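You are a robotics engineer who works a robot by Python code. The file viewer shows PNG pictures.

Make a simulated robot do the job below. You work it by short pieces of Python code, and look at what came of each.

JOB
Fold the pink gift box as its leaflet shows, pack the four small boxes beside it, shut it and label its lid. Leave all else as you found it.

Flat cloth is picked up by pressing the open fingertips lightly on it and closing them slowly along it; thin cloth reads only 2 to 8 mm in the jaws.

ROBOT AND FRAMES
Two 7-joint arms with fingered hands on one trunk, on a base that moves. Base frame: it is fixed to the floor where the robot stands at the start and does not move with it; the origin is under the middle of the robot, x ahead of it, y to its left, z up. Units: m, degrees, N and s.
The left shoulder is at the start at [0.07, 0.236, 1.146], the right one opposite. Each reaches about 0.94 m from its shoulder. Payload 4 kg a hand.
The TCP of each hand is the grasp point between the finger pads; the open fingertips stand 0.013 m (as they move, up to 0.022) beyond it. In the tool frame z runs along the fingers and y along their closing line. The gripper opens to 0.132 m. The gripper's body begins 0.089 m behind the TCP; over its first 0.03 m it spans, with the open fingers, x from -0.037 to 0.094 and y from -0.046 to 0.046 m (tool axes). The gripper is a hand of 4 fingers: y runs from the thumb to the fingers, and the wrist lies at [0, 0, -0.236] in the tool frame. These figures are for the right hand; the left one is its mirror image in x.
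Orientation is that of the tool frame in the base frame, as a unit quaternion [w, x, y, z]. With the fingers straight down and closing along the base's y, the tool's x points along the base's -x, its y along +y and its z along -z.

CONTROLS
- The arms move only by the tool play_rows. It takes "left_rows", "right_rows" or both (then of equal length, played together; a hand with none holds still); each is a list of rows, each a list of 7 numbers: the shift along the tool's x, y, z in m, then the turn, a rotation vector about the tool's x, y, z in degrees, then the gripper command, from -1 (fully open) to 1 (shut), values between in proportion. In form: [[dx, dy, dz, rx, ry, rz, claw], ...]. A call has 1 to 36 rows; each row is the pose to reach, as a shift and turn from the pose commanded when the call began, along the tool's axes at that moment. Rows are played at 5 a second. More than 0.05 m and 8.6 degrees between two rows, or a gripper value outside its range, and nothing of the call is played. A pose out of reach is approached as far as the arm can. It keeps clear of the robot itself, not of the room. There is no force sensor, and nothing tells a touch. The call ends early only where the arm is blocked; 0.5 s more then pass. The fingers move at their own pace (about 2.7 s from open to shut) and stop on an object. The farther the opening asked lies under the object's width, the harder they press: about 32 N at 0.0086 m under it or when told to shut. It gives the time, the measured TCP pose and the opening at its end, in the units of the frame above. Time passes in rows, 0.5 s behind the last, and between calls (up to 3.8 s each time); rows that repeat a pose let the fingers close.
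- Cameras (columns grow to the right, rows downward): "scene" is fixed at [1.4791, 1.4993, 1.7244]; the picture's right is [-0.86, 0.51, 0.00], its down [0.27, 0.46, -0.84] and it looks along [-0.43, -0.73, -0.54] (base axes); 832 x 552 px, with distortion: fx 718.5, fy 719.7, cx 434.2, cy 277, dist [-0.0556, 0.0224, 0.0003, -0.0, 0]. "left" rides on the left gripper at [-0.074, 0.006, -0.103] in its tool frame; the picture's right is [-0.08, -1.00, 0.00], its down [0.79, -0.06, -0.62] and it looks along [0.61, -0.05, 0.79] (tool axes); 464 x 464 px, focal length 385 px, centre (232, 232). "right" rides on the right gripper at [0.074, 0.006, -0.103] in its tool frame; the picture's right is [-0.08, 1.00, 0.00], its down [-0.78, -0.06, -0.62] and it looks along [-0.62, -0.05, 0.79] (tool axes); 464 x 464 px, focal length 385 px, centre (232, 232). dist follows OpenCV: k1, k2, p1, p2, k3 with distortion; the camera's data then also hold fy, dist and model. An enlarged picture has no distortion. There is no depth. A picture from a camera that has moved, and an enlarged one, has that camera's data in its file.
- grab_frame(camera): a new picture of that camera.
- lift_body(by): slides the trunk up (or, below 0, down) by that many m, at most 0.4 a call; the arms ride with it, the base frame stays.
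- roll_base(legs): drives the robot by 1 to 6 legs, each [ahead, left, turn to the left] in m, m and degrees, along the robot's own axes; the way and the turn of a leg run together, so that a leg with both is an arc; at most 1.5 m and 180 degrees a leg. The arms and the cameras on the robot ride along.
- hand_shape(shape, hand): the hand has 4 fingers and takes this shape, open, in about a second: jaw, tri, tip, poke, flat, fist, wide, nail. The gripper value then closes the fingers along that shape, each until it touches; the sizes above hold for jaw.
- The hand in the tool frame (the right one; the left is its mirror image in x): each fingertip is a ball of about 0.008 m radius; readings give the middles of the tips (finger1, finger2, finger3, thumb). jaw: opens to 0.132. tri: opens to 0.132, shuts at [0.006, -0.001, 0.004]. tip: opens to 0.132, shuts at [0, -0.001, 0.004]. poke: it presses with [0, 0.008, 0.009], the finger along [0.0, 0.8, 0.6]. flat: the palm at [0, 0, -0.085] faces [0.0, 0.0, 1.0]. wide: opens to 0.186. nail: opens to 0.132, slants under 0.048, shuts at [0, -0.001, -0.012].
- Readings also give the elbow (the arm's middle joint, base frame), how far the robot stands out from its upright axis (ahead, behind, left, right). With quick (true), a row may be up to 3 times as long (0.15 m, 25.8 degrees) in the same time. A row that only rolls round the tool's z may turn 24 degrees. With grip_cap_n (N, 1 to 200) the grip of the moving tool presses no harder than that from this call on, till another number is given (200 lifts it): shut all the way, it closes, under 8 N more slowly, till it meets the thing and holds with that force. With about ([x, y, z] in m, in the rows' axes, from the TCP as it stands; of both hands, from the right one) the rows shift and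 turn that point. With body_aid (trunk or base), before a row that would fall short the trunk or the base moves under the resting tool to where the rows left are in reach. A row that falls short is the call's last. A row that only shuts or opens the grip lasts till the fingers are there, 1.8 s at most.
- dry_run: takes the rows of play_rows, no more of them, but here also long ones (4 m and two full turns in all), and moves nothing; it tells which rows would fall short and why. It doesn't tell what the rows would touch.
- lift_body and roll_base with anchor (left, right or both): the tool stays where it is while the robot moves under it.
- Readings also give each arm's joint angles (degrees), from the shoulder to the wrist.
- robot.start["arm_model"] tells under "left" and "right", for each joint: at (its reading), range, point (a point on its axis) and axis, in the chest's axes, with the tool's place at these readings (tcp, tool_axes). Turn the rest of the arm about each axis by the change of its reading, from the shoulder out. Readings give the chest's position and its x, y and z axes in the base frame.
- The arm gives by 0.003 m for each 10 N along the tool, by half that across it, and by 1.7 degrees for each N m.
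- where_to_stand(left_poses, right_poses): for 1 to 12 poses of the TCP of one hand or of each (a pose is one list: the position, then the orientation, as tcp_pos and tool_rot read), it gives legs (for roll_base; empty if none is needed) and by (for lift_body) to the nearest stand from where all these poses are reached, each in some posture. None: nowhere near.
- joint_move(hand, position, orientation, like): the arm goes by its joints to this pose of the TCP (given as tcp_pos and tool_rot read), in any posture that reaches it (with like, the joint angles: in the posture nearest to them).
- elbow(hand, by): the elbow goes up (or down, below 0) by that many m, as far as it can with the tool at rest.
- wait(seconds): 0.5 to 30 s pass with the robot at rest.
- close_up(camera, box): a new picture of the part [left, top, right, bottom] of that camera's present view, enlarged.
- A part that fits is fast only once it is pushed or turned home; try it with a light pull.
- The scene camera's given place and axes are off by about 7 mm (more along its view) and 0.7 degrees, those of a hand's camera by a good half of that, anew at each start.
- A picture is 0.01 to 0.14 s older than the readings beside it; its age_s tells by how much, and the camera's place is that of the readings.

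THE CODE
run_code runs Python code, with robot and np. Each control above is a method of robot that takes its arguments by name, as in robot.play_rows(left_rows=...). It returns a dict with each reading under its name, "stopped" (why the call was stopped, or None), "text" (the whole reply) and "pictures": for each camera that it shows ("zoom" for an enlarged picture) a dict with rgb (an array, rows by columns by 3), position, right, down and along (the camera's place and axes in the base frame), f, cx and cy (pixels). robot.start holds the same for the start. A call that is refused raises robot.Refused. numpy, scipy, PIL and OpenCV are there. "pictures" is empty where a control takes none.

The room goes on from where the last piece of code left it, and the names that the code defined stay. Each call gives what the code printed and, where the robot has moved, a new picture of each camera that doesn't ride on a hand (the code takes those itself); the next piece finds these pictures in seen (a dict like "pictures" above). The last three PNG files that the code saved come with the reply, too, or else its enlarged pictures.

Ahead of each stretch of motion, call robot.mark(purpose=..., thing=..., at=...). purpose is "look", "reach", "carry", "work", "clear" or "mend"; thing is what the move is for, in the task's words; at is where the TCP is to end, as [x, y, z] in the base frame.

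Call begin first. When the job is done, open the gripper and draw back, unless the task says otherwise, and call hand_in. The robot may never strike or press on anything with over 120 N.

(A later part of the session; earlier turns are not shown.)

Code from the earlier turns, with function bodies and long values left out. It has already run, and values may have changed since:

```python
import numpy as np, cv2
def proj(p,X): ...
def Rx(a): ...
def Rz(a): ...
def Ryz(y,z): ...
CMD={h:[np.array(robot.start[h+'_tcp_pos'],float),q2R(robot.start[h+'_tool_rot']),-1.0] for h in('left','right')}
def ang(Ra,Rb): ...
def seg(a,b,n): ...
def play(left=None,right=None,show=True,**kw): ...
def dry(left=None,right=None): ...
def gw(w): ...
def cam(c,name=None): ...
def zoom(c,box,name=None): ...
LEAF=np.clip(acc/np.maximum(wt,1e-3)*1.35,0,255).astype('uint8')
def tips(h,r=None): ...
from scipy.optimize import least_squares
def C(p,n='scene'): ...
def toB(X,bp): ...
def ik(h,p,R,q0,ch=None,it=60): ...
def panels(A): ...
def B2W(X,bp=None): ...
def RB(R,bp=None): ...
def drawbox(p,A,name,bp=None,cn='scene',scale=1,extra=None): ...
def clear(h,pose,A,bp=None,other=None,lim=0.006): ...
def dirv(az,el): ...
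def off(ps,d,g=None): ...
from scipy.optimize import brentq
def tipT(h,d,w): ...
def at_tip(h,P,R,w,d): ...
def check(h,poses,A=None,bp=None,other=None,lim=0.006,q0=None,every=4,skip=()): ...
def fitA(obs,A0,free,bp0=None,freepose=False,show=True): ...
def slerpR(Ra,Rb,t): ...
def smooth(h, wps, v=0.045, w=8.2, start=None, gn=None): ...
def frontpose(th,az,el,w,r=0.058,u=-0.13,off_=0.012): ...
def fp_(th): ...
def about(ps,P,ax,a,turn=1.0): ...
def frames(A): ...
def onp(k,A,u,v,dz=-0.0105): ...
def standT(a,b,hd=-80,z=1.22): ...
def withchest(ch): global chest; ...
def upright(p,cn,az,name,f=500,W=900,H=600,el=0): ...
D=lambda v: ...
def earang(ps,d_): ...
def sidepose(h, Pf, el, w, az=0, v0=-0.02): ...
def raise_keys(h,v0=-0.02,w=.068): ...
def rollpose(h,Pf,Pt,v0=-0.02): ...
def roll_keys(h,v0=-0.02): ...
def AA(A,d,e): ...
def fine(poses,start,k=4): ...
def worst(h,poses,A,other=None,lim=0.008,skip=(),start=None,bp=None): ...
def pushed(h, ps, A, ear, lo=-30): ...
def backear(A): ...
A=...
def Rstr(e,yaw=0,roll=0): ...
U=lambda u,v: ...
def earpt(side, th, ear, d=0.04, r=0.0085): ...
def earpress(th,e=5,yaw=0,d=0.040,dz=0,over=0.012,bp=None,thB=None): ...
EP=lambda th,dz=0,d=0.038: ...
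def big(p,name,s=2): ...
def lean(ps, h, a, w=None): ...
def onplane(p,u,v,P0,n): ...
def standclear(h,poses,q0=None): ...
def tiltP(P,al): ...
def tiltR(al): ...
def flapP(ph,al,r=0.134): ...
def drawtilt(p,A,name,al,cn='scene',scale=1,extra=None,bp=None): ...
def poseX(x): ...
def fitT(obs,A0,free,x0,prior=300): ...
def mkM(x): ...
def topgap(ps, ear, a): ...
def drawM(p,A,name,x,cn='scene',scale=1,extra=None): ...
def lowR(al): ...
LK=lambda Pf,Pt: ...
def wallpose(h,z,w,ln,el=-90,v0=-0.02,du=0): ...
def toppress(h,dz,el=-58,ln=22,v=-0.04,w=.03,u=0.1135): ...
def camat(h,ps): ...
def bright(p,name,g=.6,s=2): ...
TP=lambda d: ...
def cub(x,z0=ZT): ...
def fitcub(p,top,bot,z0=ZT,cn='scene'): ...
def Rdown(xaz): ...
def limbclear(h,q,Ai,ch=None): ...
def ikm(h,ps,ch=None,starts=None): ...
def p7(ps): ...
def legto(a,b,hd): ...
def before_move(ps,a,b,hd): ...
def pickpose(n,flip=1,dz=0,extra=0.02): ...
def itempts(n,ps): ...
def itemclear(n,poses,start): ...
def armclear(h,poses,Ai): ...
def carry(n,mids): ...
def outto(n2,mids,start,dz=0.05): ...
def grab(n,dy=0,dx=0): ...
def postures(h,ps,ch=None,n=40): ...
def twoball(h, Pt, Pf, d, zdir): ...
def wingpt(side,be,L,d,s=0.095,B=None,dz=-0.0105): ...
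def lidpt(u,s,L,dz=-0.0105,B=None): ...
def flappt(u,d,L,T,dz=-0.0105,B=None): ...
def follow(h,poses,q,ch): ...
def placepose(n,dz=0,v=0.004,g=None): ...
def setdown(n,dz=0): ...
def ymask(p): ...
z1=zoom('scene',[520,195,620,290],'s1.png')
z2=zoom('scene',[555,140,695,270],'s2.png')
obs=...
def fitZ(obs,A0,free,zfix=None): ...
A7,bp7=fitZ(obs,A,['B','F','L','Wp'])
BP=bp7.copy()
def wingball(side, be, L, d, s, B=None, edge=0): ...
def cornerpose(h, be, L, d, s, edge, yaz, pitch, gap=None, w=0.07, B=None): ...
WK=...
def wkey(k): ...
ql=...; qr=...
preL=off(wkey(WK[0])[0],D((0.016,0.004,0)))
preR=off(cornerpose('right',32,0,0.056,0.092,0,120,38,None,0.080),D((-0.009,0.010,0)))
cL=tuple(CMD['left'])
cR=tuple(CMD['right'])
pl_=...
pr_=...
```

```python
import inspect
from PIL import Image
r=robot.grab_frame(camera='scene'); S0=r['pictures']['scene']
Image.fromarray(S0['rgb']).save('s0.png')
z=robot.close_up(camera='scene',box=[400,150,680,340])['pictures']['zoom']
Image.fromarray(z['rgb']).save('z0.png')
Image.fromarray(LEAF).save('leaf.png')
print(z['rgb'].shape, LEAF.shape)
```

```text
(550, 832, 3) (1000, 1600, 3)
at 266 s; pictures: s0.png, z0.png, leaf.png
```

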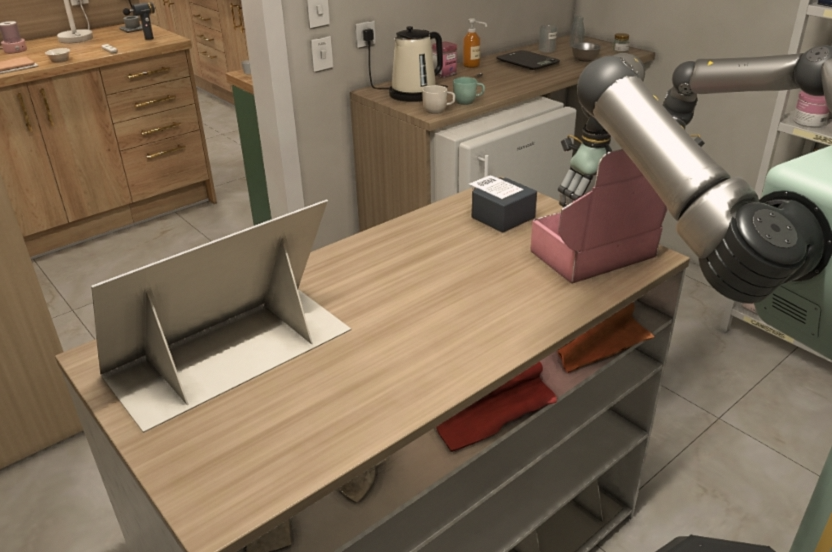

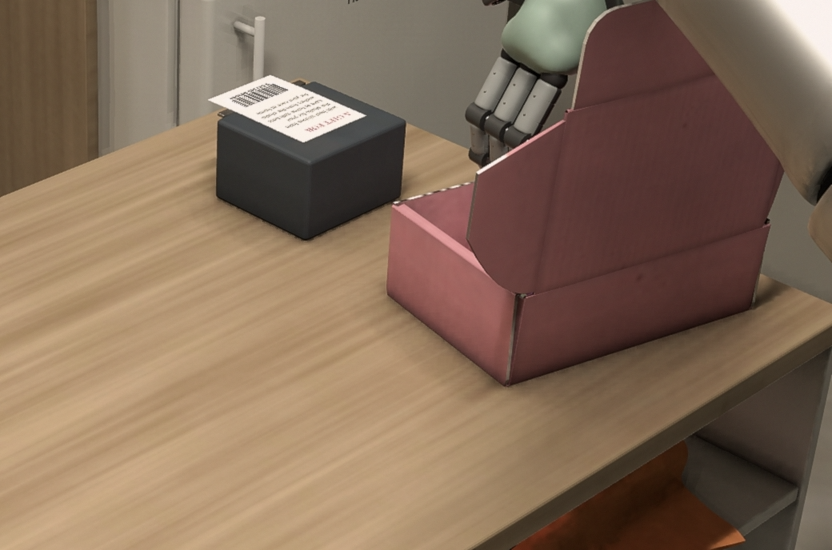

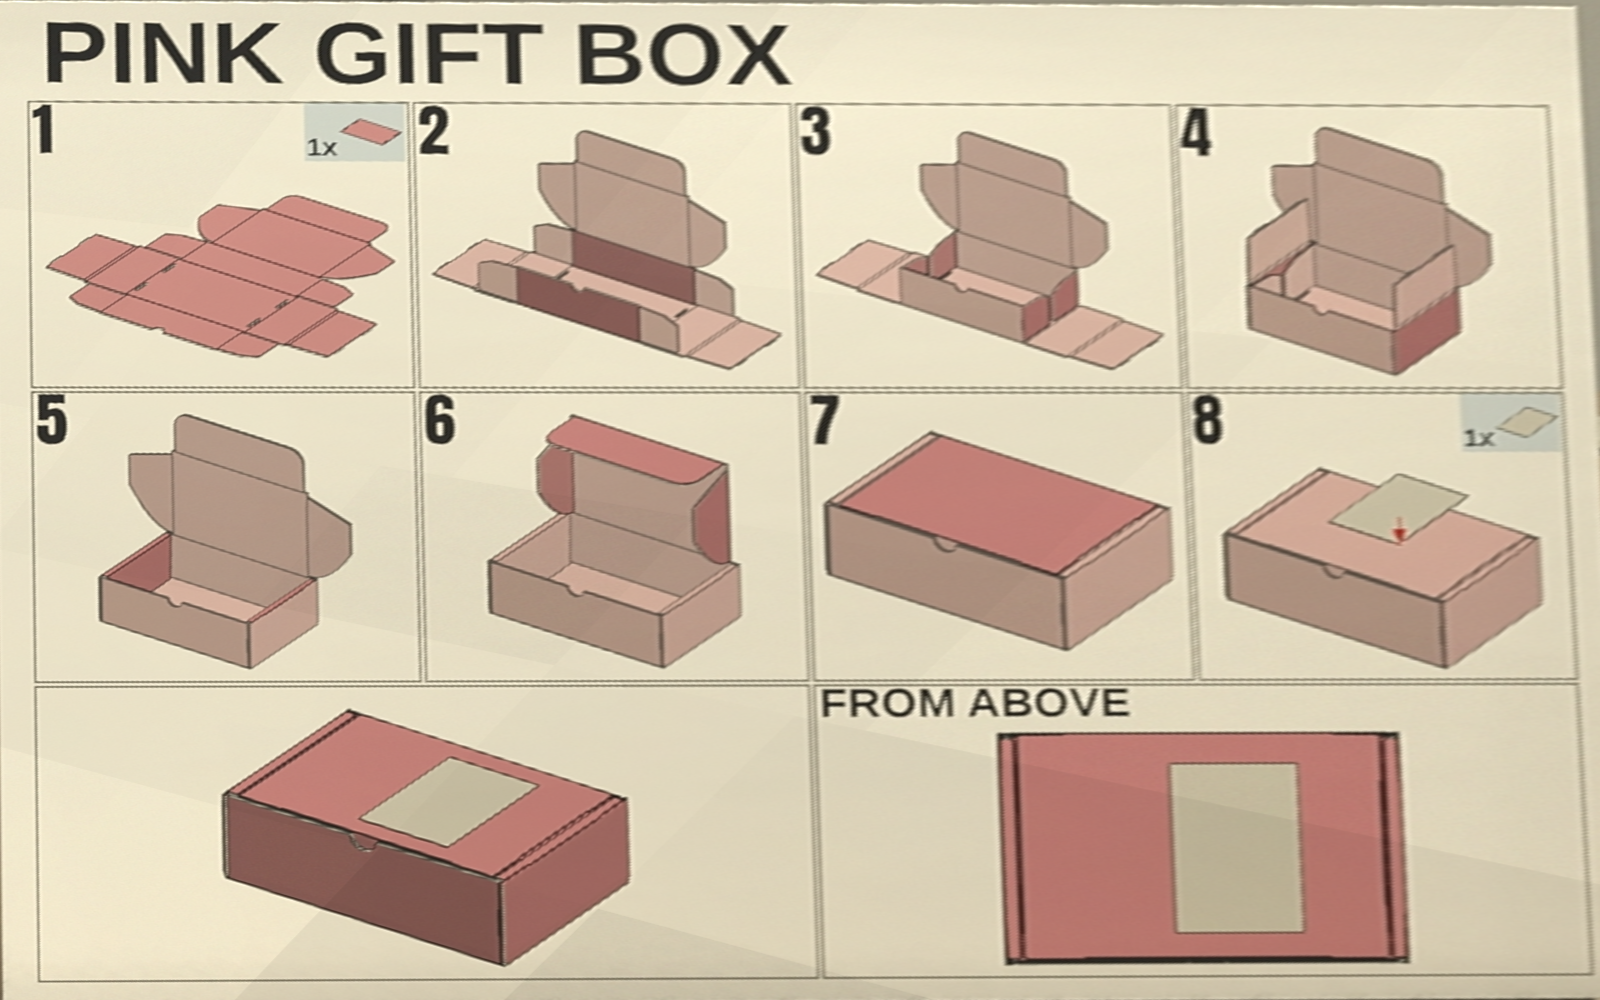

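```python
def pb(ps): 
    Rb=Rz(-BP[3])@ps[1]; return 'p=%s y=%s z=%s w=%.3f'%(np.round(toB(ps[0],BP),4),np.round(Rb[:,1],2),np.round(Rb[:,2],2),(1-ps[2])*0.066)
print('preL',pb(preL)); print('preR',pb(preR))
for k in WK:
    l,r_,_=wkey(k); print(k); print('  L',pb(l)); print('  R',pb(r_))
for i,p in enumerate(pl_): print('l',i,pb(p))
for i,p in enumerate(pr_): print('r',i,pb(p))
```

```text
preL p=[0.1749 0.1457 0.1691] y=[-0.5   0.87 -0.04] z=[-0.68 -0.42 -0.6 ] w=0.088
preR p=[-0.147   0.1208  0.1709] y=[ 0.5   0.87 -0.04] z=[ 0.68 -0.42 -0.6 ] w=0.080
(0, 48, 0, 0.0685, 55, 120, None)
  L p=[0.1589 0.1417 0.1691] y=[-0.5   0.87 -0.04] z=[-0.68 -0.42 -0.6 ] w=0.088
  R p=[-0.13    0.0972  0.1718] y=[ 0.5   0.87 -0.04] z=[ 0.68 -0.42 -0.6 ] w=0.080
(20, 62, 1, 0.0685, 38, 120, None)
  L p=[0.1554 0.116  0.1712] y=[-0.5   0.87 -0.03] z=[-0.68 -0.41 -0.6 ] w=0.088
  R p=[-0.1202  0.0856  0.1725] y=[ 0.5   0.87 -0.03] z=[ 0.68 -0.41 -0.6 ] w=0.080
(45, 78, 2, 0.0685, 15, 120, None)
  L p=[0.14   0.0886 0.1725] y=[-0.5   0.87 -0.02] z=[-0.68 -0.4  -0.61] w=0.088
  R p=[-0.1064  0.0759  0.1728] y=[ 0.5   0.87 -0.02] z=[ 0.68 -0.4  -0.61] w=0.080
(70, 89, 3, 0.067, 0, 120, None)
  L p=[0.1153 0.0705 0.1727] y=[-0.5   0.87 -0.  ] z=[-0.68 -0.4  -0.61] w=0.088
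  R p=[-0.096   0.0709  0.1727] y=[ 0.5   0.87 -0.  ] z=[ 0.68 -0.4  -0.61] w=0.080
(95, 95, 4, 0.064, 0, 122, 0.004)
  L p=[0.0868 0.0612 0.1724] y=[-0.53  0.85  0.01] z=[-0.67 -0.41 -0.62] w=0.084
  R p=[-0.0901  0.0649  0.1725] y=[0.53 0.85 0.01] z=[ 0.67 -0.41 -0.62] w=0.074
(95, 95, 20, 0.059, 0, 124, 0)
  L p=[0.0882 0.0321 0.163 ] y=[-0.56  0.81  0.2 ] z=[-0.65 -0.28 -0.7 ] w=0.075
  R p=[-0.0895  0.0333  0.1636] y=[0.56 0.81 0.2 ] z=[ 0.65 -0.28 -0.7 ] w=0.071
(95, 95, 36, 0.054, 0, 126, -0.001)
  L p=[0.0889 0.0074 0.147 ] y=[-0.59  0.72  0.36] z=[-0.64 -0.14 -0.76] w=0.069
  R p=[-0.0889  0.0074  0.147 ] y=[0.59 0.72 0.36] z=[ 0.64 -0.14 -0.76] w=0.069
(94, 94, 52, 0.05, 0, 128, -0.001)
  L p=[ 0.0898 -0.0093  0.1273] y=[-0.62  0.62  0.49] z=[-0.62  0.01 -0.78] w=0.066
  R p=[-0.0898 -0.0093  0.1273] y=[0.62 0.62 0.49] z=[ 0.62  0.01 -0.78] w=0.066
l 0 p=[ 0.0607 -0.0133  0.1185] y=[ 0.99  0.1  -0.04] z=[-0.04  0.02 -1.  ] w=0.058
l 1 p=[ 0.0937 -0.0183  0.1211] y=[ 0.98  0.19 -0.08] z=[-0.09  0.04 -1.  ] w=0.059
l 2 p=[ 0.1269 -0.0201  0.1246] y=[ 0.95  0.29 -0.13] z=[-0.15  0.05 -0.99] w=0.060
l 3 p=[ 0.1526 -0.0176  0.1283] y=[ 0.9   0.4  -0.17] z=[-0.21  0.06 -0.97] w=0.062
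l 4 p=[ 0.1774 -0.0124  0.1326] y=[ 0.83  0.51 -0.21] z=[-0.28  0.06 -0.96] w=0.063
l 5 p=[ 0.2002 -0.0051  0.1372] y=[ 0.76  0.61 -0.24] z=[-0.34  0.06 -0.94] w=0.065
l 6 p=[0.2187 0.0034 0.1419] y=[ 0.66  0.7  -0.26] z=[-0.41  0.04 -0.91] w=0.067
l 7 p=[0.231  0.0126 0.1465] y=[ 0.56  0.78 -0.28] z=[-0.46  0.02 -0.89] w=0.069
l 8 p=[0.2352 0.0219 0.1508] y=[ 0.45  0.85 -0.28] z=[-0.52 -0.01 -0.86] w=0.070
l 9 p=[0.236  0.0345 0.1556] y=[ 0.34  0.9  -0.28] z=[-0.56 -0.05 -0.82] w=0.073
l 10 p=[0.2363 0.0511 0.1607] y=[ 0.21  0.94 -0.27] z=[-0.6  -0.09 -0.79] w=0.075
l 11 p=[0.2363 0.0699 0.1655] y=[ 0.09  0.96 -0.25] z=[-0.64 -0.14 -0.76] w=0.077
l 12 p=[0.2359 0.089  0.1694] y=[-0.04  0.97 -0.22] z=[-0.66 -0.19 -0.72] w=0.080
l 13 p=[0.2354 0.1069 0.1717] y=[-0.16  0.97 -0.18] z=[-0.68 -0.25 -0.69] w=0.082
l 14 p=[0.231  0.1219 0.1719] y=[-0.28  0.95 -0.14] z=[-0.69 -0.3  -0.66] w=0.084
l 15 p=[0.2065 0.1346 0.171 ] y=[-0.4   0.91 -0.09] z=[-0.69 -0.36 -0.63] w=0.086
l 16 p=[0.1749 0.1457 0.1691] y=[-0.5   0.87 -0.04] z=[-0.68 -0.42 -0.6 ] w=0.088
r 0 p=[-0.1801 -0.0161  0.1169] y=[0.74 0.09 0.67] z=[ 0.61  0.34 -0.72] w=0.033
r 1 p=[-0.1952 -0.0129  0.1224] y=[0.73 0.18 0.66] z=[ 0.6   0.28 -0.75] w=0.037
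r 2 p=[-0.2072 -0.0083  0.1277] y=[0.72 0.26 0.64] z=[ 0.6   0.22 -0.77] w=0.040
r 3 p=[-0.2141 -0.0027  0.1328] y=[0.71 0.34 0.61] z=[ 0.6   0.17 -0.78] w=0.044
r 4 p=[-0.2152  0.0042  0.1379] y=[0.7  0.42 0.58] z=[ 0.6   0.11 -0.79] w=0.047
r 5 p=[-0.2155  0.0143  0.1433] y=[0.68 0.49 0.54] z=[ 0.6   0.05 -0.8 ] w=0.050
r 6 p=[-0.2159  0.0269  0.1488] y=[0.67 0.56 0.5 ] z=[ 0.6  -0.01 -0.8 ] w=0.054
r 7 p=[-0.2161  0.041   0.1542] y=[0.65 0.62 0.44] z=[ 0.61 -0.07 -0.79] w=0.057
r 8 p=[-0.2161  0.0555  0.1592] y=[0.63 0.68 0.38] z=[ 0.62 -0.13 -0.78] w=0.060
r 9 p=[-0.216   0.0694  0.1634] y=[0.61 0.73 0.32] z=[ 0.62 -0.19 -0.76] w=0.064
r 10 p=[-0.2156  0.0817  0.1665] y=[0.59 0.77 0.25] z=[ 0.63 -0.24 -0.73] w=0.067
r 11 p=[-0.2145  0.0919  0.1683] y=[0.56 0.81 0.18] z=[ 0.65 -0.3  -0.7 ] w=0.071
r 12 p=[-0.2011  0.1025  0.1696] y=[0.54 0.83 0.11] z=[ 0.66 -0.34 -0.67] w=0.074
r 13 p=[-0.1835  0.1097  0.1704] y=[0.53 0.85 0.05] z=[ 0.67 -0.37 -0.65] w=0.076
r 14 p=[-0.1654  0.1156  0.1708] y=[0.51 0.86 0.01] z=[ 0.67 -0.4  -0.62] w=0.078
r 15 p=[-0.147   0.1208  0.1709] y=[ 0.5   0.87 -0.04] z=[ 0.68 -0.42 -0.6 ] w=0.080
at 266 s; pictures: none, as the robot has not moved
```

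```python
pr2=[]
for i,p in enumerate(pr_):
    k=np.sin(np.pi*min(1,(i+1)/15))**2
    pr2.append(off(p,D((-0.012*k,0,0))))
print(worst('right',pr2,A,lim=0.015)); print(worst('left',pl_,A,lim=0.015))
check('right',pr2,A,every=5); check('left',pl_,A,every=5)
r=dry(pl_,pr2)
```

```text
{'thtip/Wm': (14.0, 15.0)}
{}
r 0 [ 110   34 -128   65  -59   69   33]  []
r 5 [ 121   57 -123   95  -53   43   24]  []
r 10 [ 130   80 -122  125  -50   21   13]  []
r 15 [ 79  83 -72 140 -43   1   3] IKERR 0.010 []
l 0 [ 115    5 -119   69  -72   35 -116]  []
l 5 [ 113   31 -115   72  -74   41 -104]  []
l 10 [106  58 -98  93 -67  37 -67]  []
l 15 [ 96  84 -90 127 -45  22 -19]  []
l 16 [ 95  85 -90 135 -40  13  -9]  []
every row is in reach
left fingertips at the last pose, as now bent (base frame): [[0.629, 0.648, 1.04], [0.616, 0.643, 1.058], [0.603, 0.637, 1.076], [0.65, 0.577, 1.061]]
right fingertips at the last pose, as now bent (base frame): [[0.318, 0.627, 1.04], [0.329, 0.62, 1.059], [0.341, 0.613, 1.077], [0.302, 0.58, 1.061]]
at 266 s; pictures: scene
```

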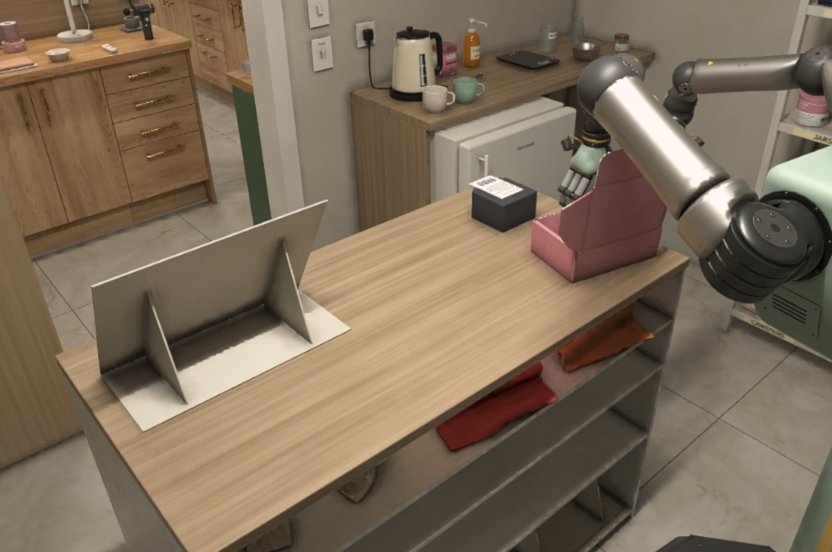

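```python
robot.mark(purpose='reach',thing="the lid's wings of the pink gift box",at=[float(x) for x in preL[0]])
r=play(pl_,pr2)
PL=cam('left'); PR=cam('right'); Z=zoom('scene',[480,110,740,310])
tl=tips('left'); tr=tips('right')
print([np.round(toB(t,BP),4) for t in tl]); print([np.round(toB(t,BP),4) for t in tr])
drawbox(PL,A,'l.png',cn='left',scale=2,extra=tl); drawbox(PR,A,'r.png',cn='right',scale=2,extra=tr); drawbox(Z,A,'z.png',scale=1.5,extra=list(tl)+list(tr))
```

```text
t=270.6 stopped=None
 left p=[0.635  0.6114 1.0631] err=[-0.1  0.2  1.7] 0.3deg w=0.0862 j=[98.3, 84.4, -93.1, 134.5, -39.6, 13.5, -7.7] el=[1.0338, 0.9603, 1.2346]
 right p=[0.3113 0.6039 1.0641] err=[-1.   1.5  0.8] 0.4deg w=0.0791 j=[123.5, 84.7, -118.6, 142.6, -37.3, 0.0, 4.5] el=[-0.1218, 0.9147, 1.247]
[array([0.158 , 0.1952, 0.1472]), array([0.1457, 0.1884, 0.1657]), array([0.1329, 0.183 , 0.1832]), array([0.198 , 0.0982, 0.1699])]
[array([-0.1325,  0.1669,  0.1474]), array([-0.1213,  0.1615,  0.167 ]), array([-0.1078,  0.1552,  0.1855]), array([-0.1701,  0.078 ,  0.171 ])]
at 271 s; pictures: scene, l.png, r.png, z.png
```

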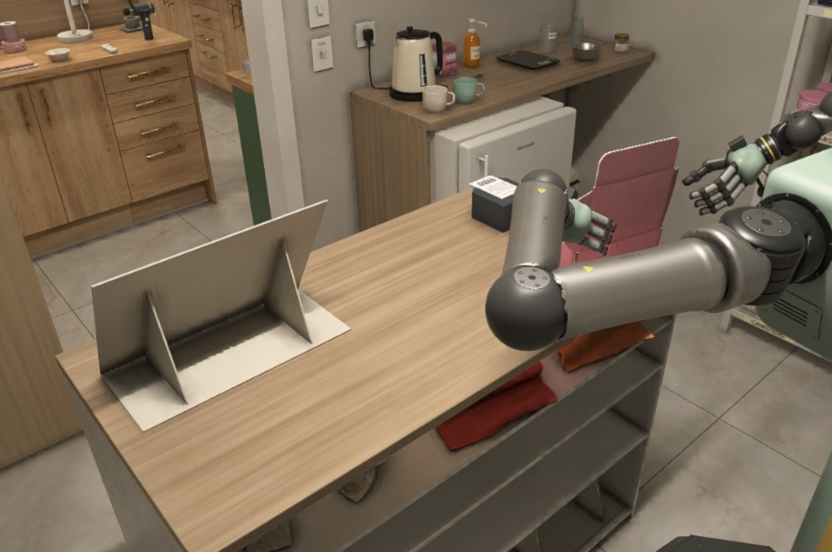

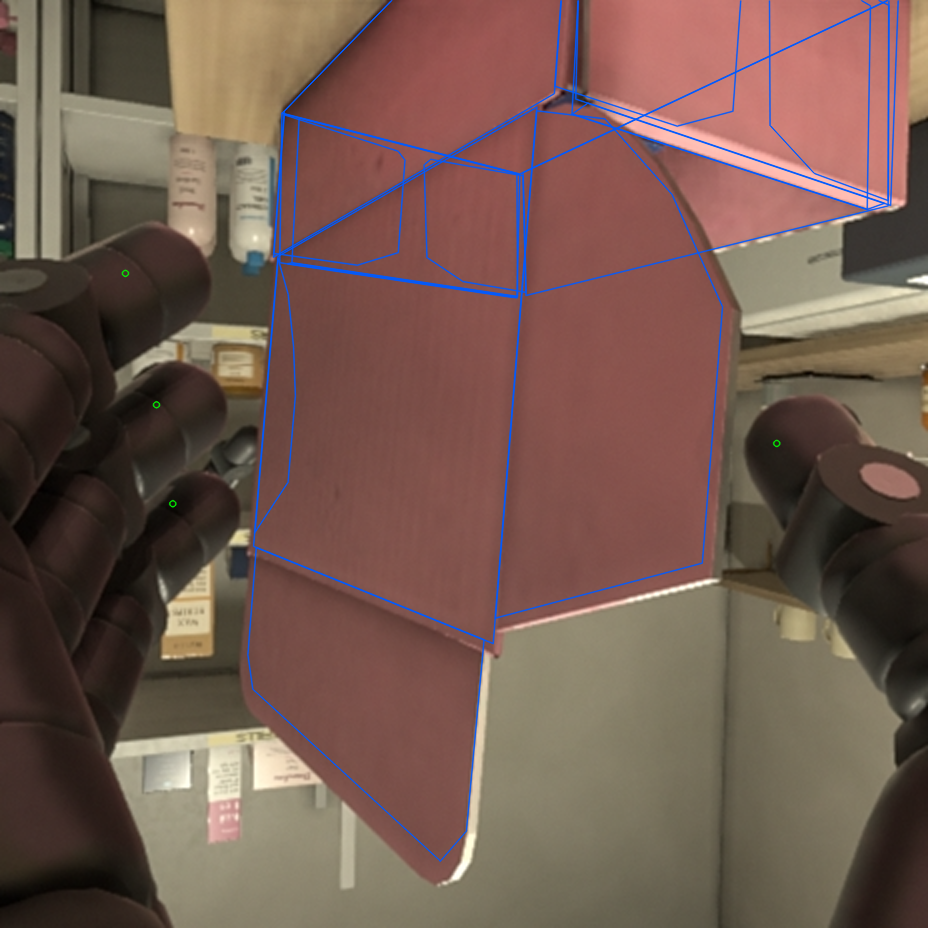

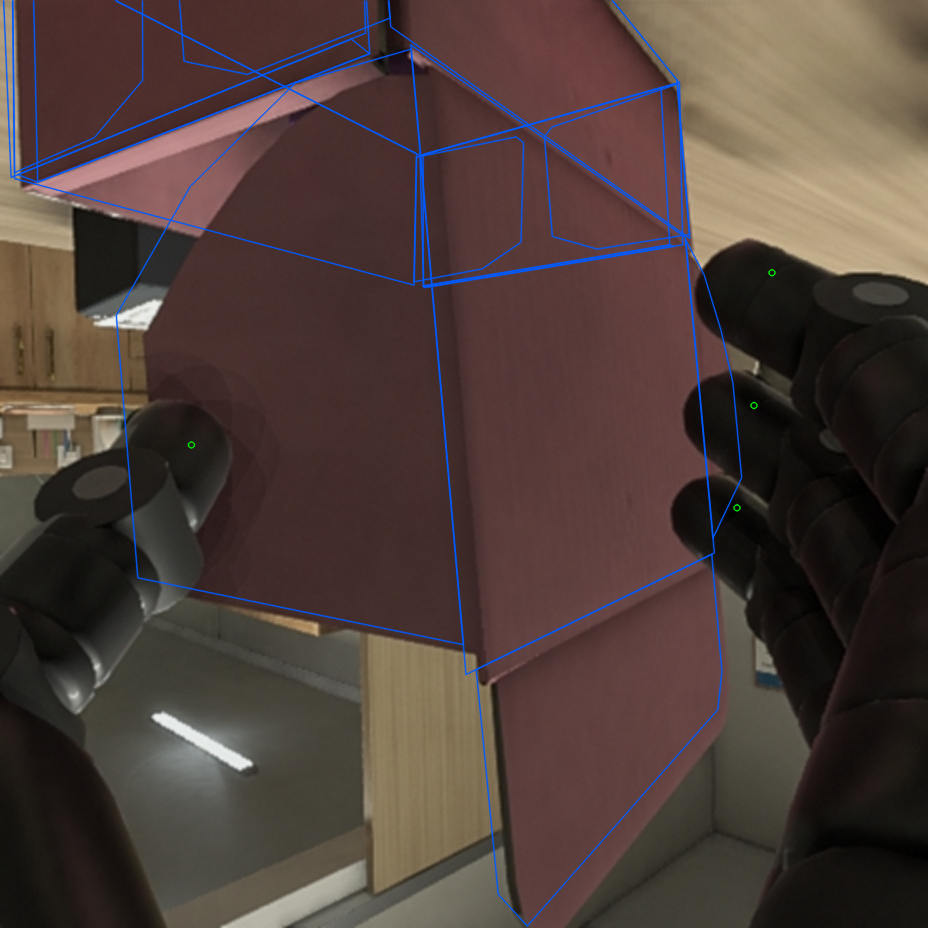

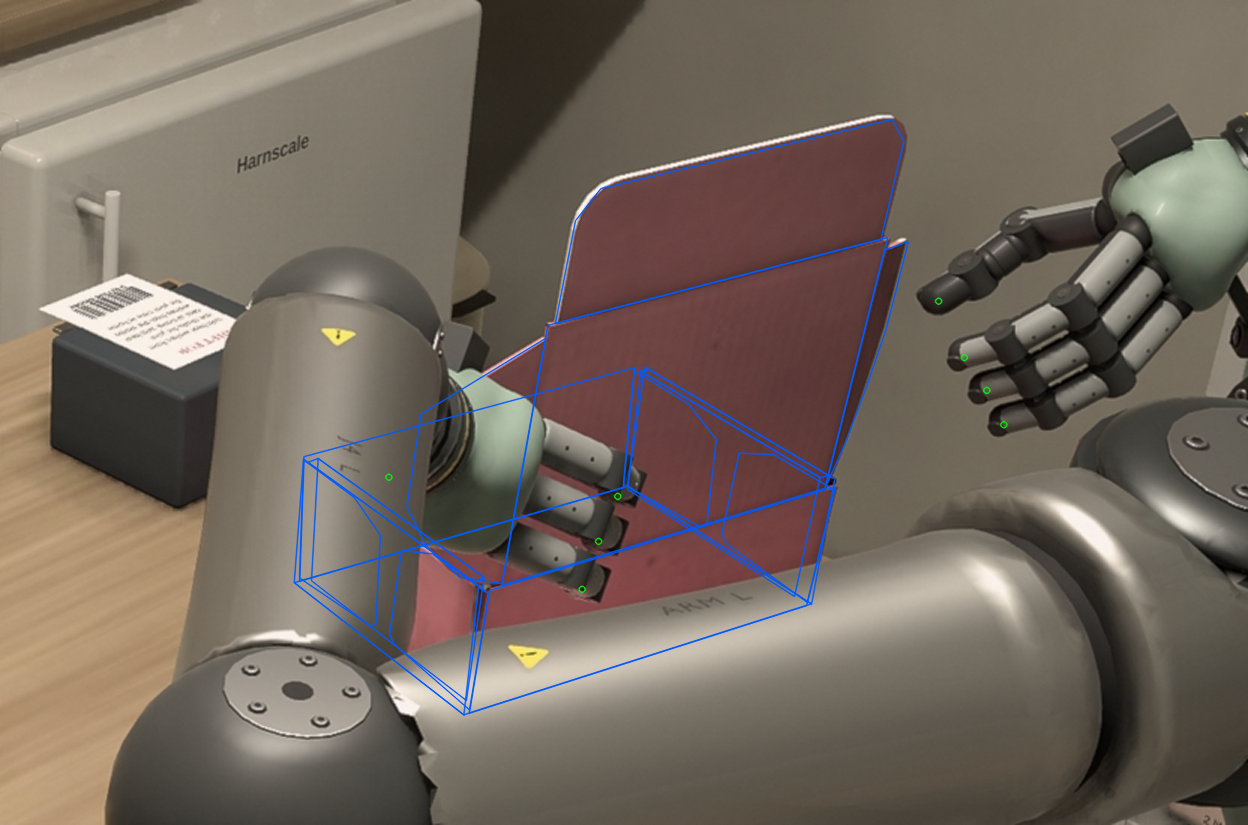

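```python
def kint(a,b,n):
    out=[]
    for t in np.arange(1,n+1)/n:
        k=[x+(y-x)*t for x,y in zip(a[:6],b[:6])]
        g=None if (a[6] is None or b[6] is None) else a[6]+(b[6]-a[6])*t
        out.append(tuple(k)+(g,))
    return out
ks=[WK[0]]+kint(WK[0],WK[1],3)+kint(WK[1],WK[2],3)
P=[wkey(k) for k in ks]
Ls=seg(tuple(CMD['left']),P[0][0],2)+[p[0] for p in P[1:]]; Rs=seg(tuple(CMD['right']),P[0][1],2)+[p[1] for p in P[1:]]
dry(Ls,Rs)
robot.mark(purpose='work',thing="fold the lid's wings in",at=[float(x) for x in Ls[-1][0]])
r=play(Ls,Rs)
A1=P[-1][2]
def look(A1,box=[480,110,740,310]):
    global PL,PR,Z
    PL=cam('left'); PR=cam('right'); Z=zoom('scene',box)
    tl=tips('left'); tr=tips('right')
    print('L',[np.round(toB(t,BP),4) for t in tl]); print('R',[np.round(toB(t,BP),4) for t in tr])
    drawbox(PL,A1,'l.png',cn='left',scale=2,extra=tl); drawbox(PR,A1,'r.png',cn='right',scale=2,extra=tr); drawbox(Z,A1,'z.png',scale=1.5,extra=list(tl)+list(tr))
look(A1)
```

```text
every row is in reach
left fingertips at the last pose, as now bent (base frame): [[0.584, 0.608, 1.044], [0.571, 0.602, 1.062], [0.558, 0.596, 1.08], [0.619, 0.509, 1.064]]
right fingertips at the last pose, as now bent (base frame): [[0.369, 0.6, 1.042], [0.381, 0.594, 1.061], [0.393, 0.587, 1.079], [0.328, 0.513, 1.063]]
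t=273.2 stopped=None
 left p=[0.5985 0.5574 1.0648] err=[ 1.2  1.5 -0. ] 0.2deg w=0.0864 j=[101.0, 71.4, -96.7, 125.9, -38.3, 11.4, -3.5] el=[1.0119, 0.8875, 1.2511]
 right p=[0.3507 0.5556 1.0629] err=[ 0.1  0.1 -2.2] 0.1deg w=0.0805 j=[121.2, 70.2, -119.7, 134.7, -30.9, -2.5, 9.6] el=[-0.0939, 0.8433, 1.2884]
L [array([0.1243, 0.1402, 0.1505]), array([0.1119, 0.1328, 0.1687]), array([0.099 , 0.1268, 0.1859]), array([0.1654, 0.0415, 0.1704])]
R [array([-0.0898,  0.1212,  0.1479]), array([-0.0797,  0.1154,  0.1667]), array([-0.0661,  0.1087,  0.1851]), array([-0.129 ,  0.0314,  0.1686])]
at 273 s; pictures: scene, l.png, r.png, z.png
```

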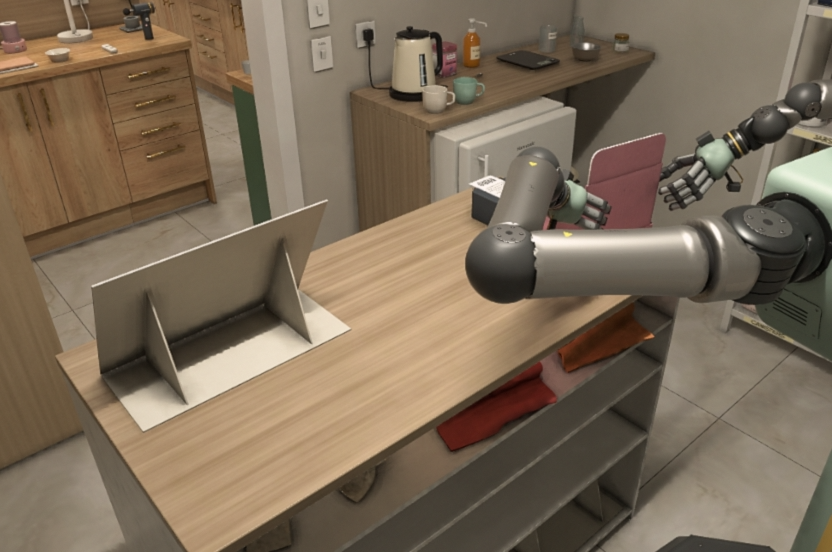

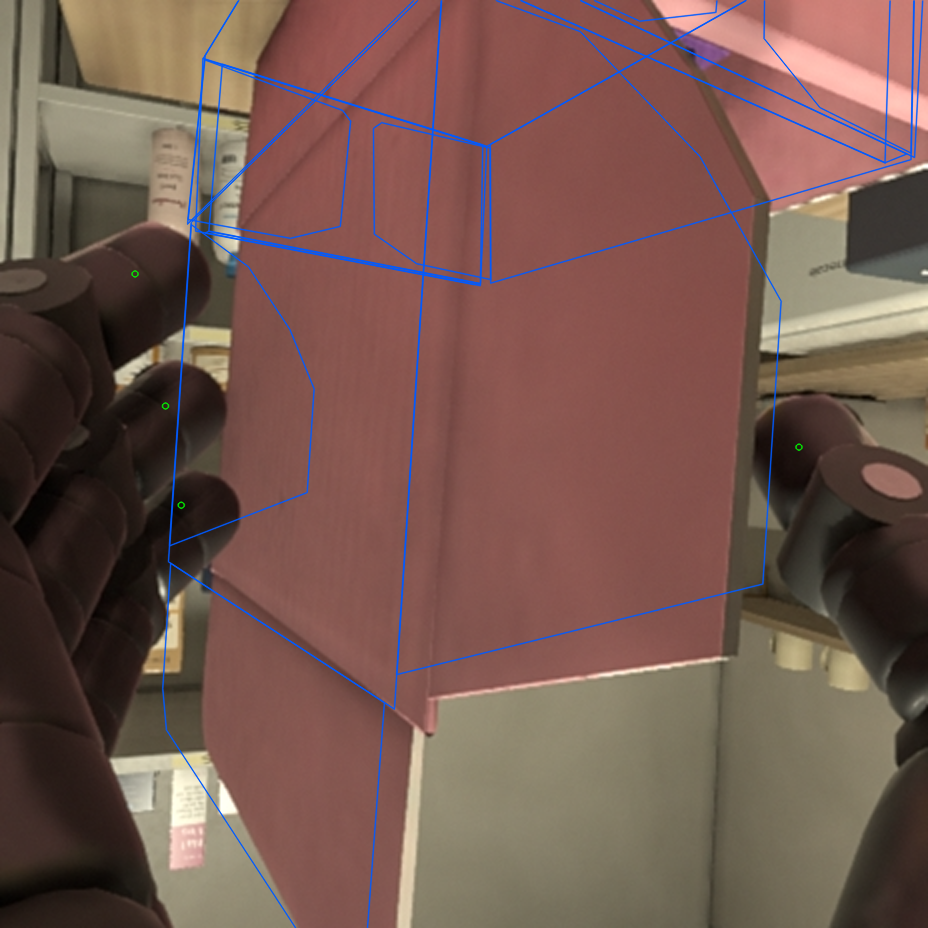

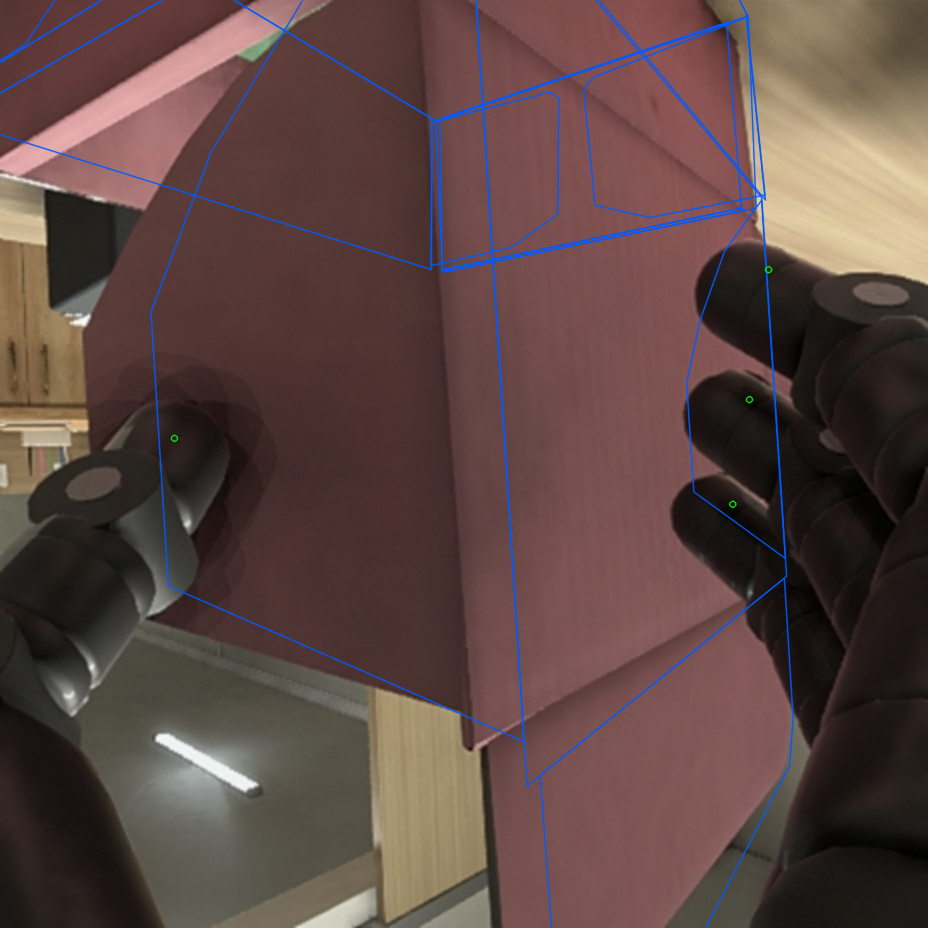

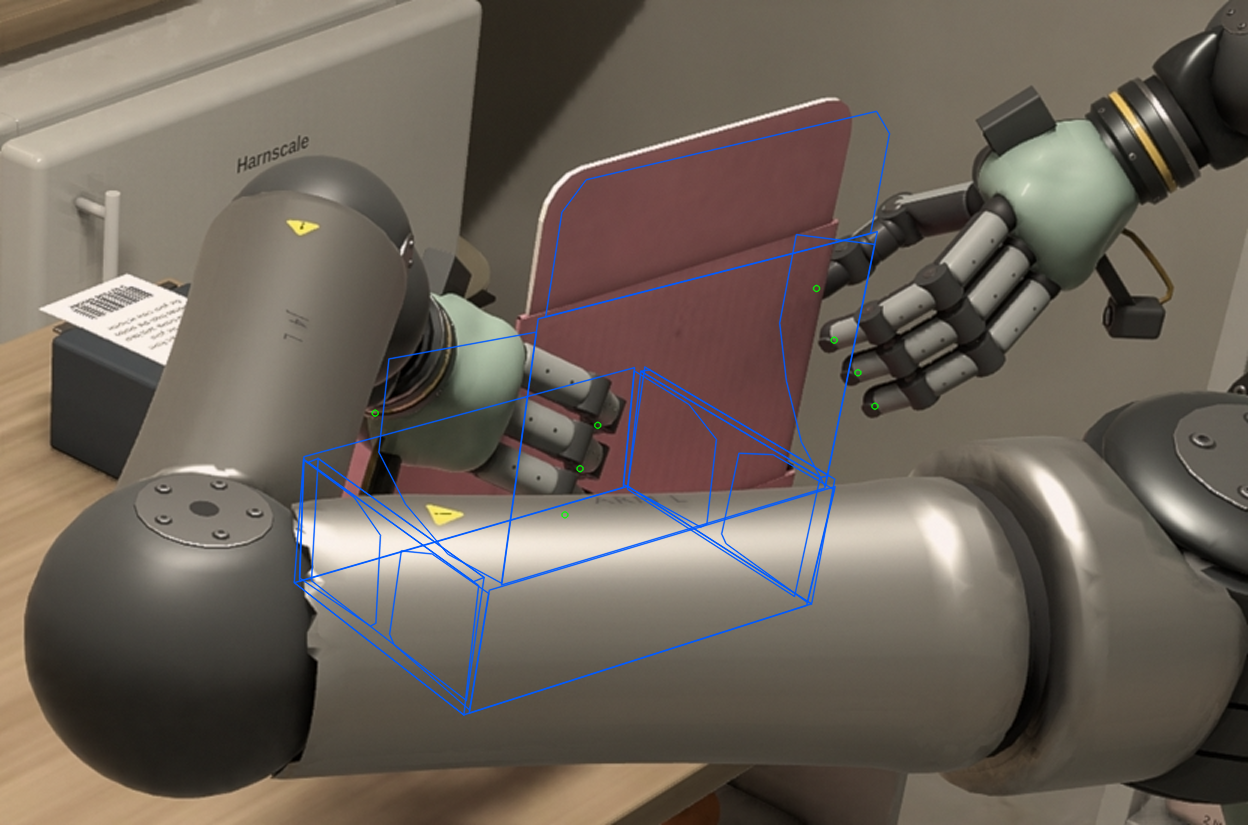

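```python
def sv(p,name,s=2,g=1.0):
    im=np.asarray(p['rgb']).astype(float)
    if g!=1: im=255*(im/255)**g
    Image.fromarray(cv2.resize(im.astype('uint8'),None,fx=s,fy=s,interpolation=cv2.INTER_CUBIC)).save(name)
sv(PL,'l.png',2,0.7); sv(PR,'r.png',2,0.6); sv(Z,'z.png',2,0.8)
```

```text
at 273 s; pictures: l.png, r.png, z.png
```

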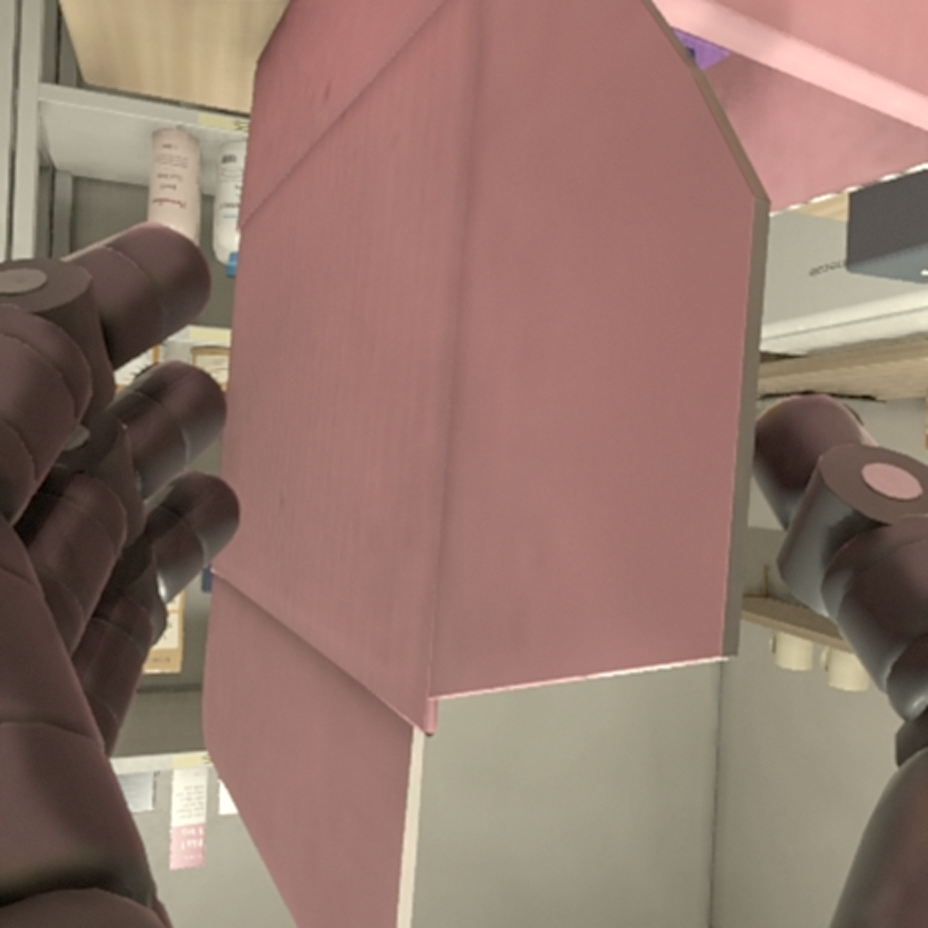

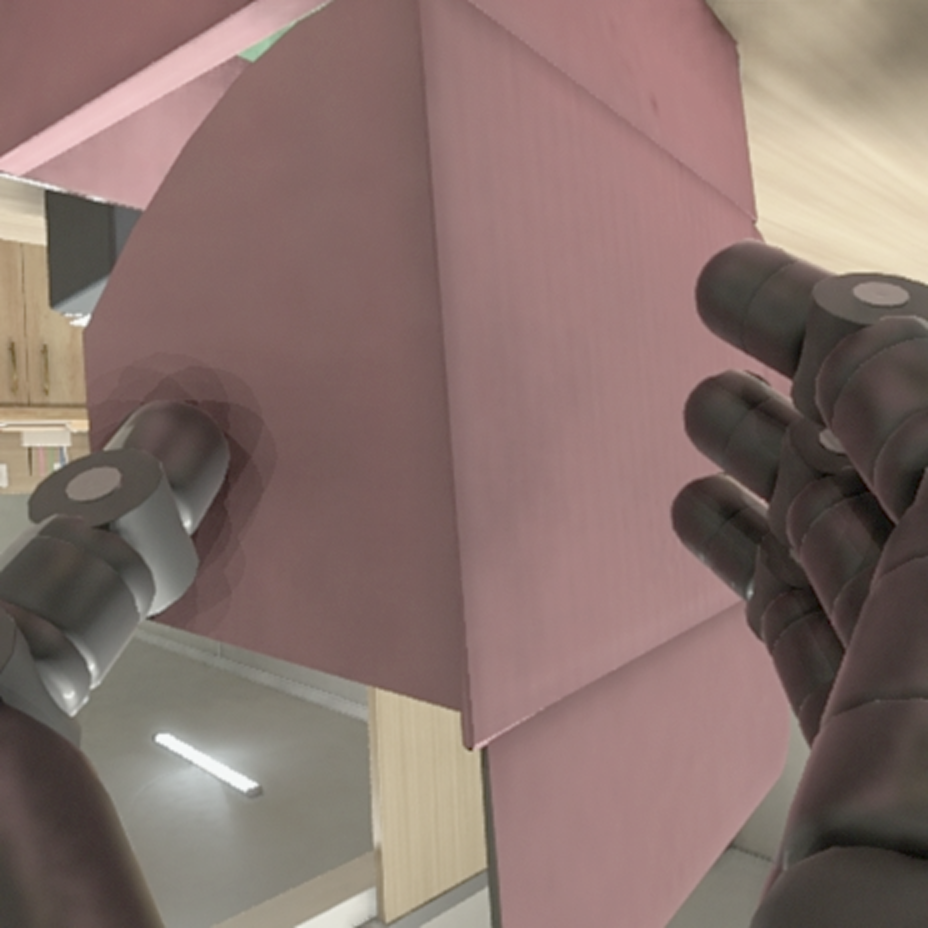

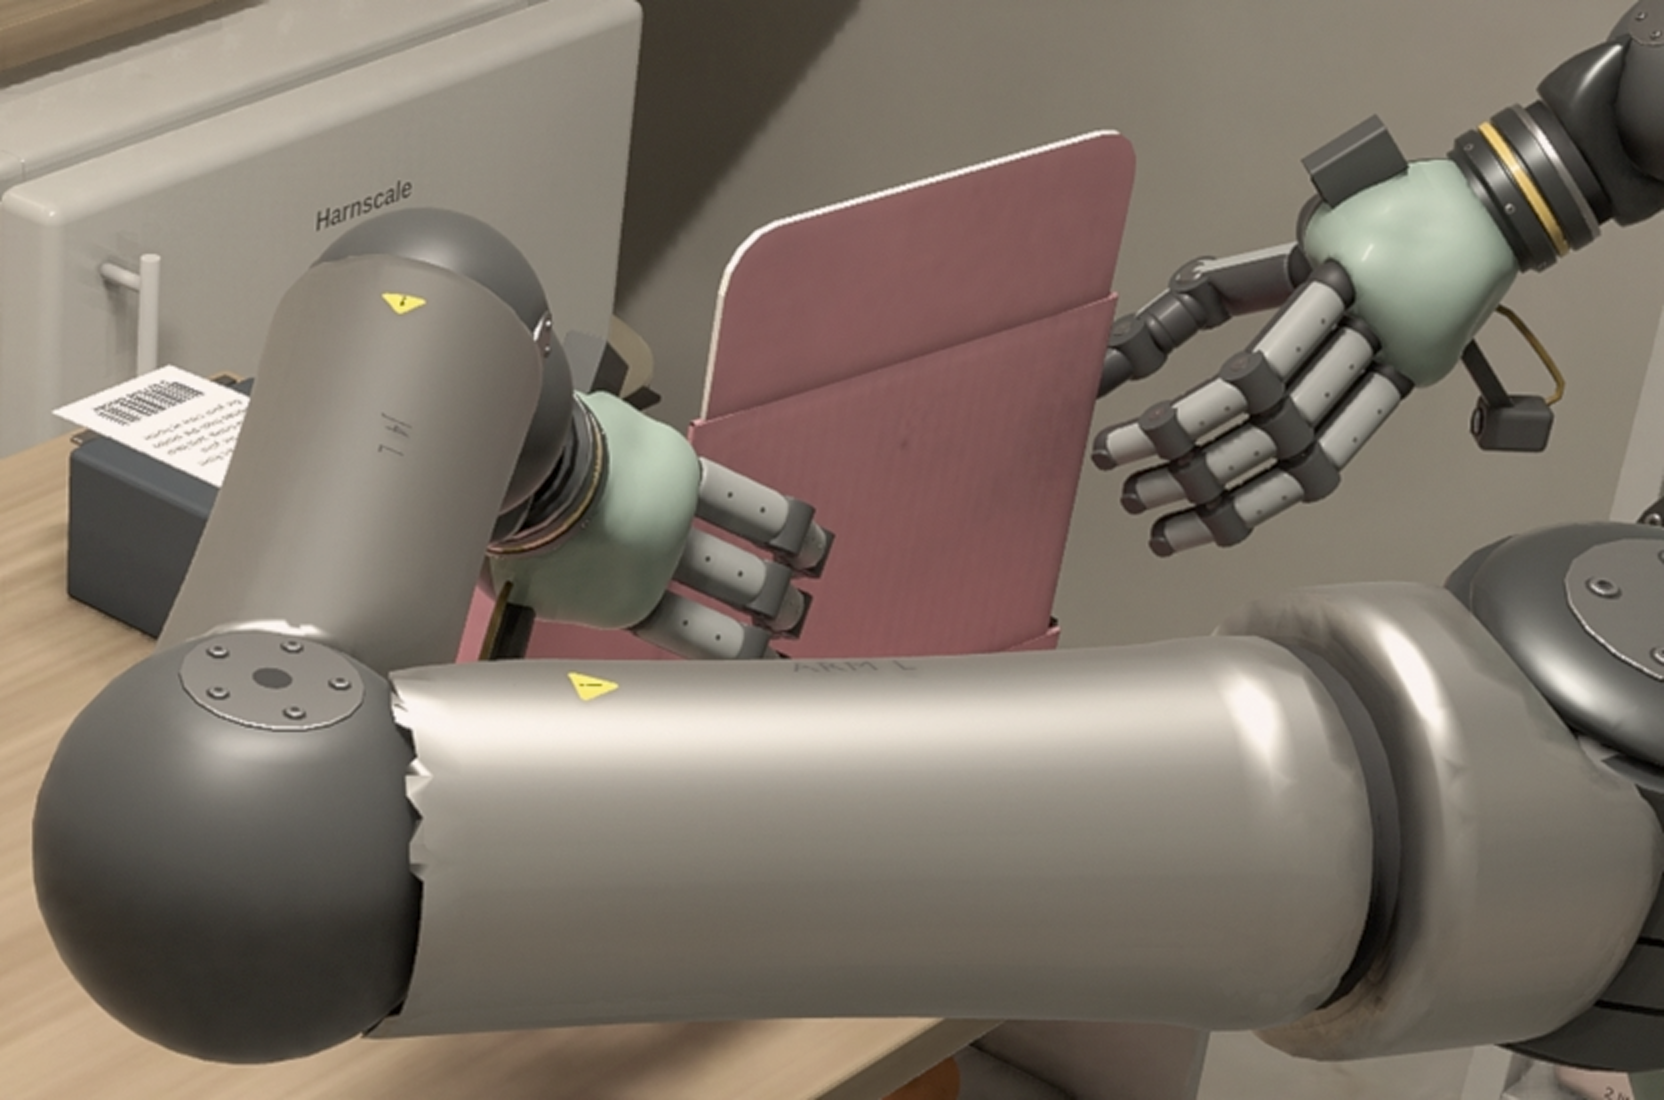

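```python
oS=[('scene',Z,'L',2,*U(692,424)),('scene',Z,'L',3,*U(1116,294)),('scene',Z,'B',3,*U(1058,628)),('scene',Z,'T',3,*U(768,227)),('scene',Z,'T',4,*U(1112,131))]
oL=[('left',PL,'L',2,*U(433,735)),('left',PL,'L',3,*U(212,570)),('left',PL,'Wp',3,*U(762,205)),('left',PL,'Wp',4,*U(729,657)),('left',PL,'Wp',5,*U(436,698)),('left',PL,'floor',3,*U(257,65)),('left',PL,'B',3,*U(240,228))]
oR=[('right',PR,'L',3,*U(472,749)),('right',PR,'Wm',3,*U(85,335)),('right',PR,'Wm',5,*U(465,711)),('right',PR,'floor',2,*U(738,45)),('right',PR,'B',2,*U(757,220))]
Af,bpf=fitA(oS+oL+oR,A1,['L','Wp','Wm'],freepose=True)
print(toB(bpf[:3],BP))
tl=tips('left'); tr=tips('right')
print('L',[np.round(toB(t,bpf),4) for t in tl]); print('R',[np.round(toB(t,bpf),4) for t in tr])
for k,t in (('Wp',tl[3]),('Wm',tr[3])):
    print(k,np.round(np.linalg.inv(frames(Af)[k])@np.r_[toB(t,bpf),1],4))
x,At=fitT(oS+oL+oR,Af,['L','Wp','Wm'],[0,0,0,0,0,0],prior=10)
drawbox(PL,Af,'l.png',bp=bpf,cn='left',scale=2,extra=tl); drawbox(PR,Af,'r.png',bp=bpf,cn='right',scale=2,extra=tr); drawbox(Z,Af,'z.png',bp=bpf,scale=1.5,extra=list(tl)+list(tr))
```

```text
{'L': 0.6, 'Wp': 1.9, 'Wm': 61.1} [0.4689 0.46   0.8923 1.0906] res mm [-0.9  1.7 -0.2  1.7 -1.6  1.8 -5.7  6.8  2.9  4.1 -1.1 -5.8  1.3 -3.   1.4 -4.  -0.3 -9.2 -1.  -5.4  0.6 -0.8  1.2 -0.2 -1.2 -2.2  1.2 -3.9  0.4
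 -2.4  0.8 -5.4 -0.6 -4.7]
[ 0.0165 -0.0135  0.    ]
L [array([0.1181, 0.1459, 0.1505]), array([0.1053, 0.1394, 0.1687]), array([0.092 , 0.1343, 0.1859]), array([0.1523, 0.0446, 0.1704])]
R [array([-0.0968,  0.1417,  0.1479]), array([-0.0871,  0.1353,  0.1667]), array([-0.074 ,  0.1276,  0.1851]), array([-0.1421,  0.0549,  0.1686])]
Wp [0.1537 0.2462 0.0403 1.    ]
Wm [-0.1517  0.2448 -0.0151  1.    ]
[ 0.0177 -0.0219  0.0031  0.3971 -0.9209  3.7698] {'L': np.float64(1.9), 'Wp': np.float64(1.0), 'Wm': np.float64(59.9)} [-0.7 -1.7  0.4 -0.2 -0.9  0.8 -4.7  2.4  3.2  1.6 -0.3  0.5  1.1 -1.3 -0.1  2.4 -0.7  1.1 -0.3  0.6  1.   0.6  0.2  1.3 -0.4  1.1  0.3 -1.   0.4
  0.9  0.5 -1.7  0.3 -1.6  0.2 -0.2  0. ]
at 273 s; pictures: l.png, r.png, z.png
```

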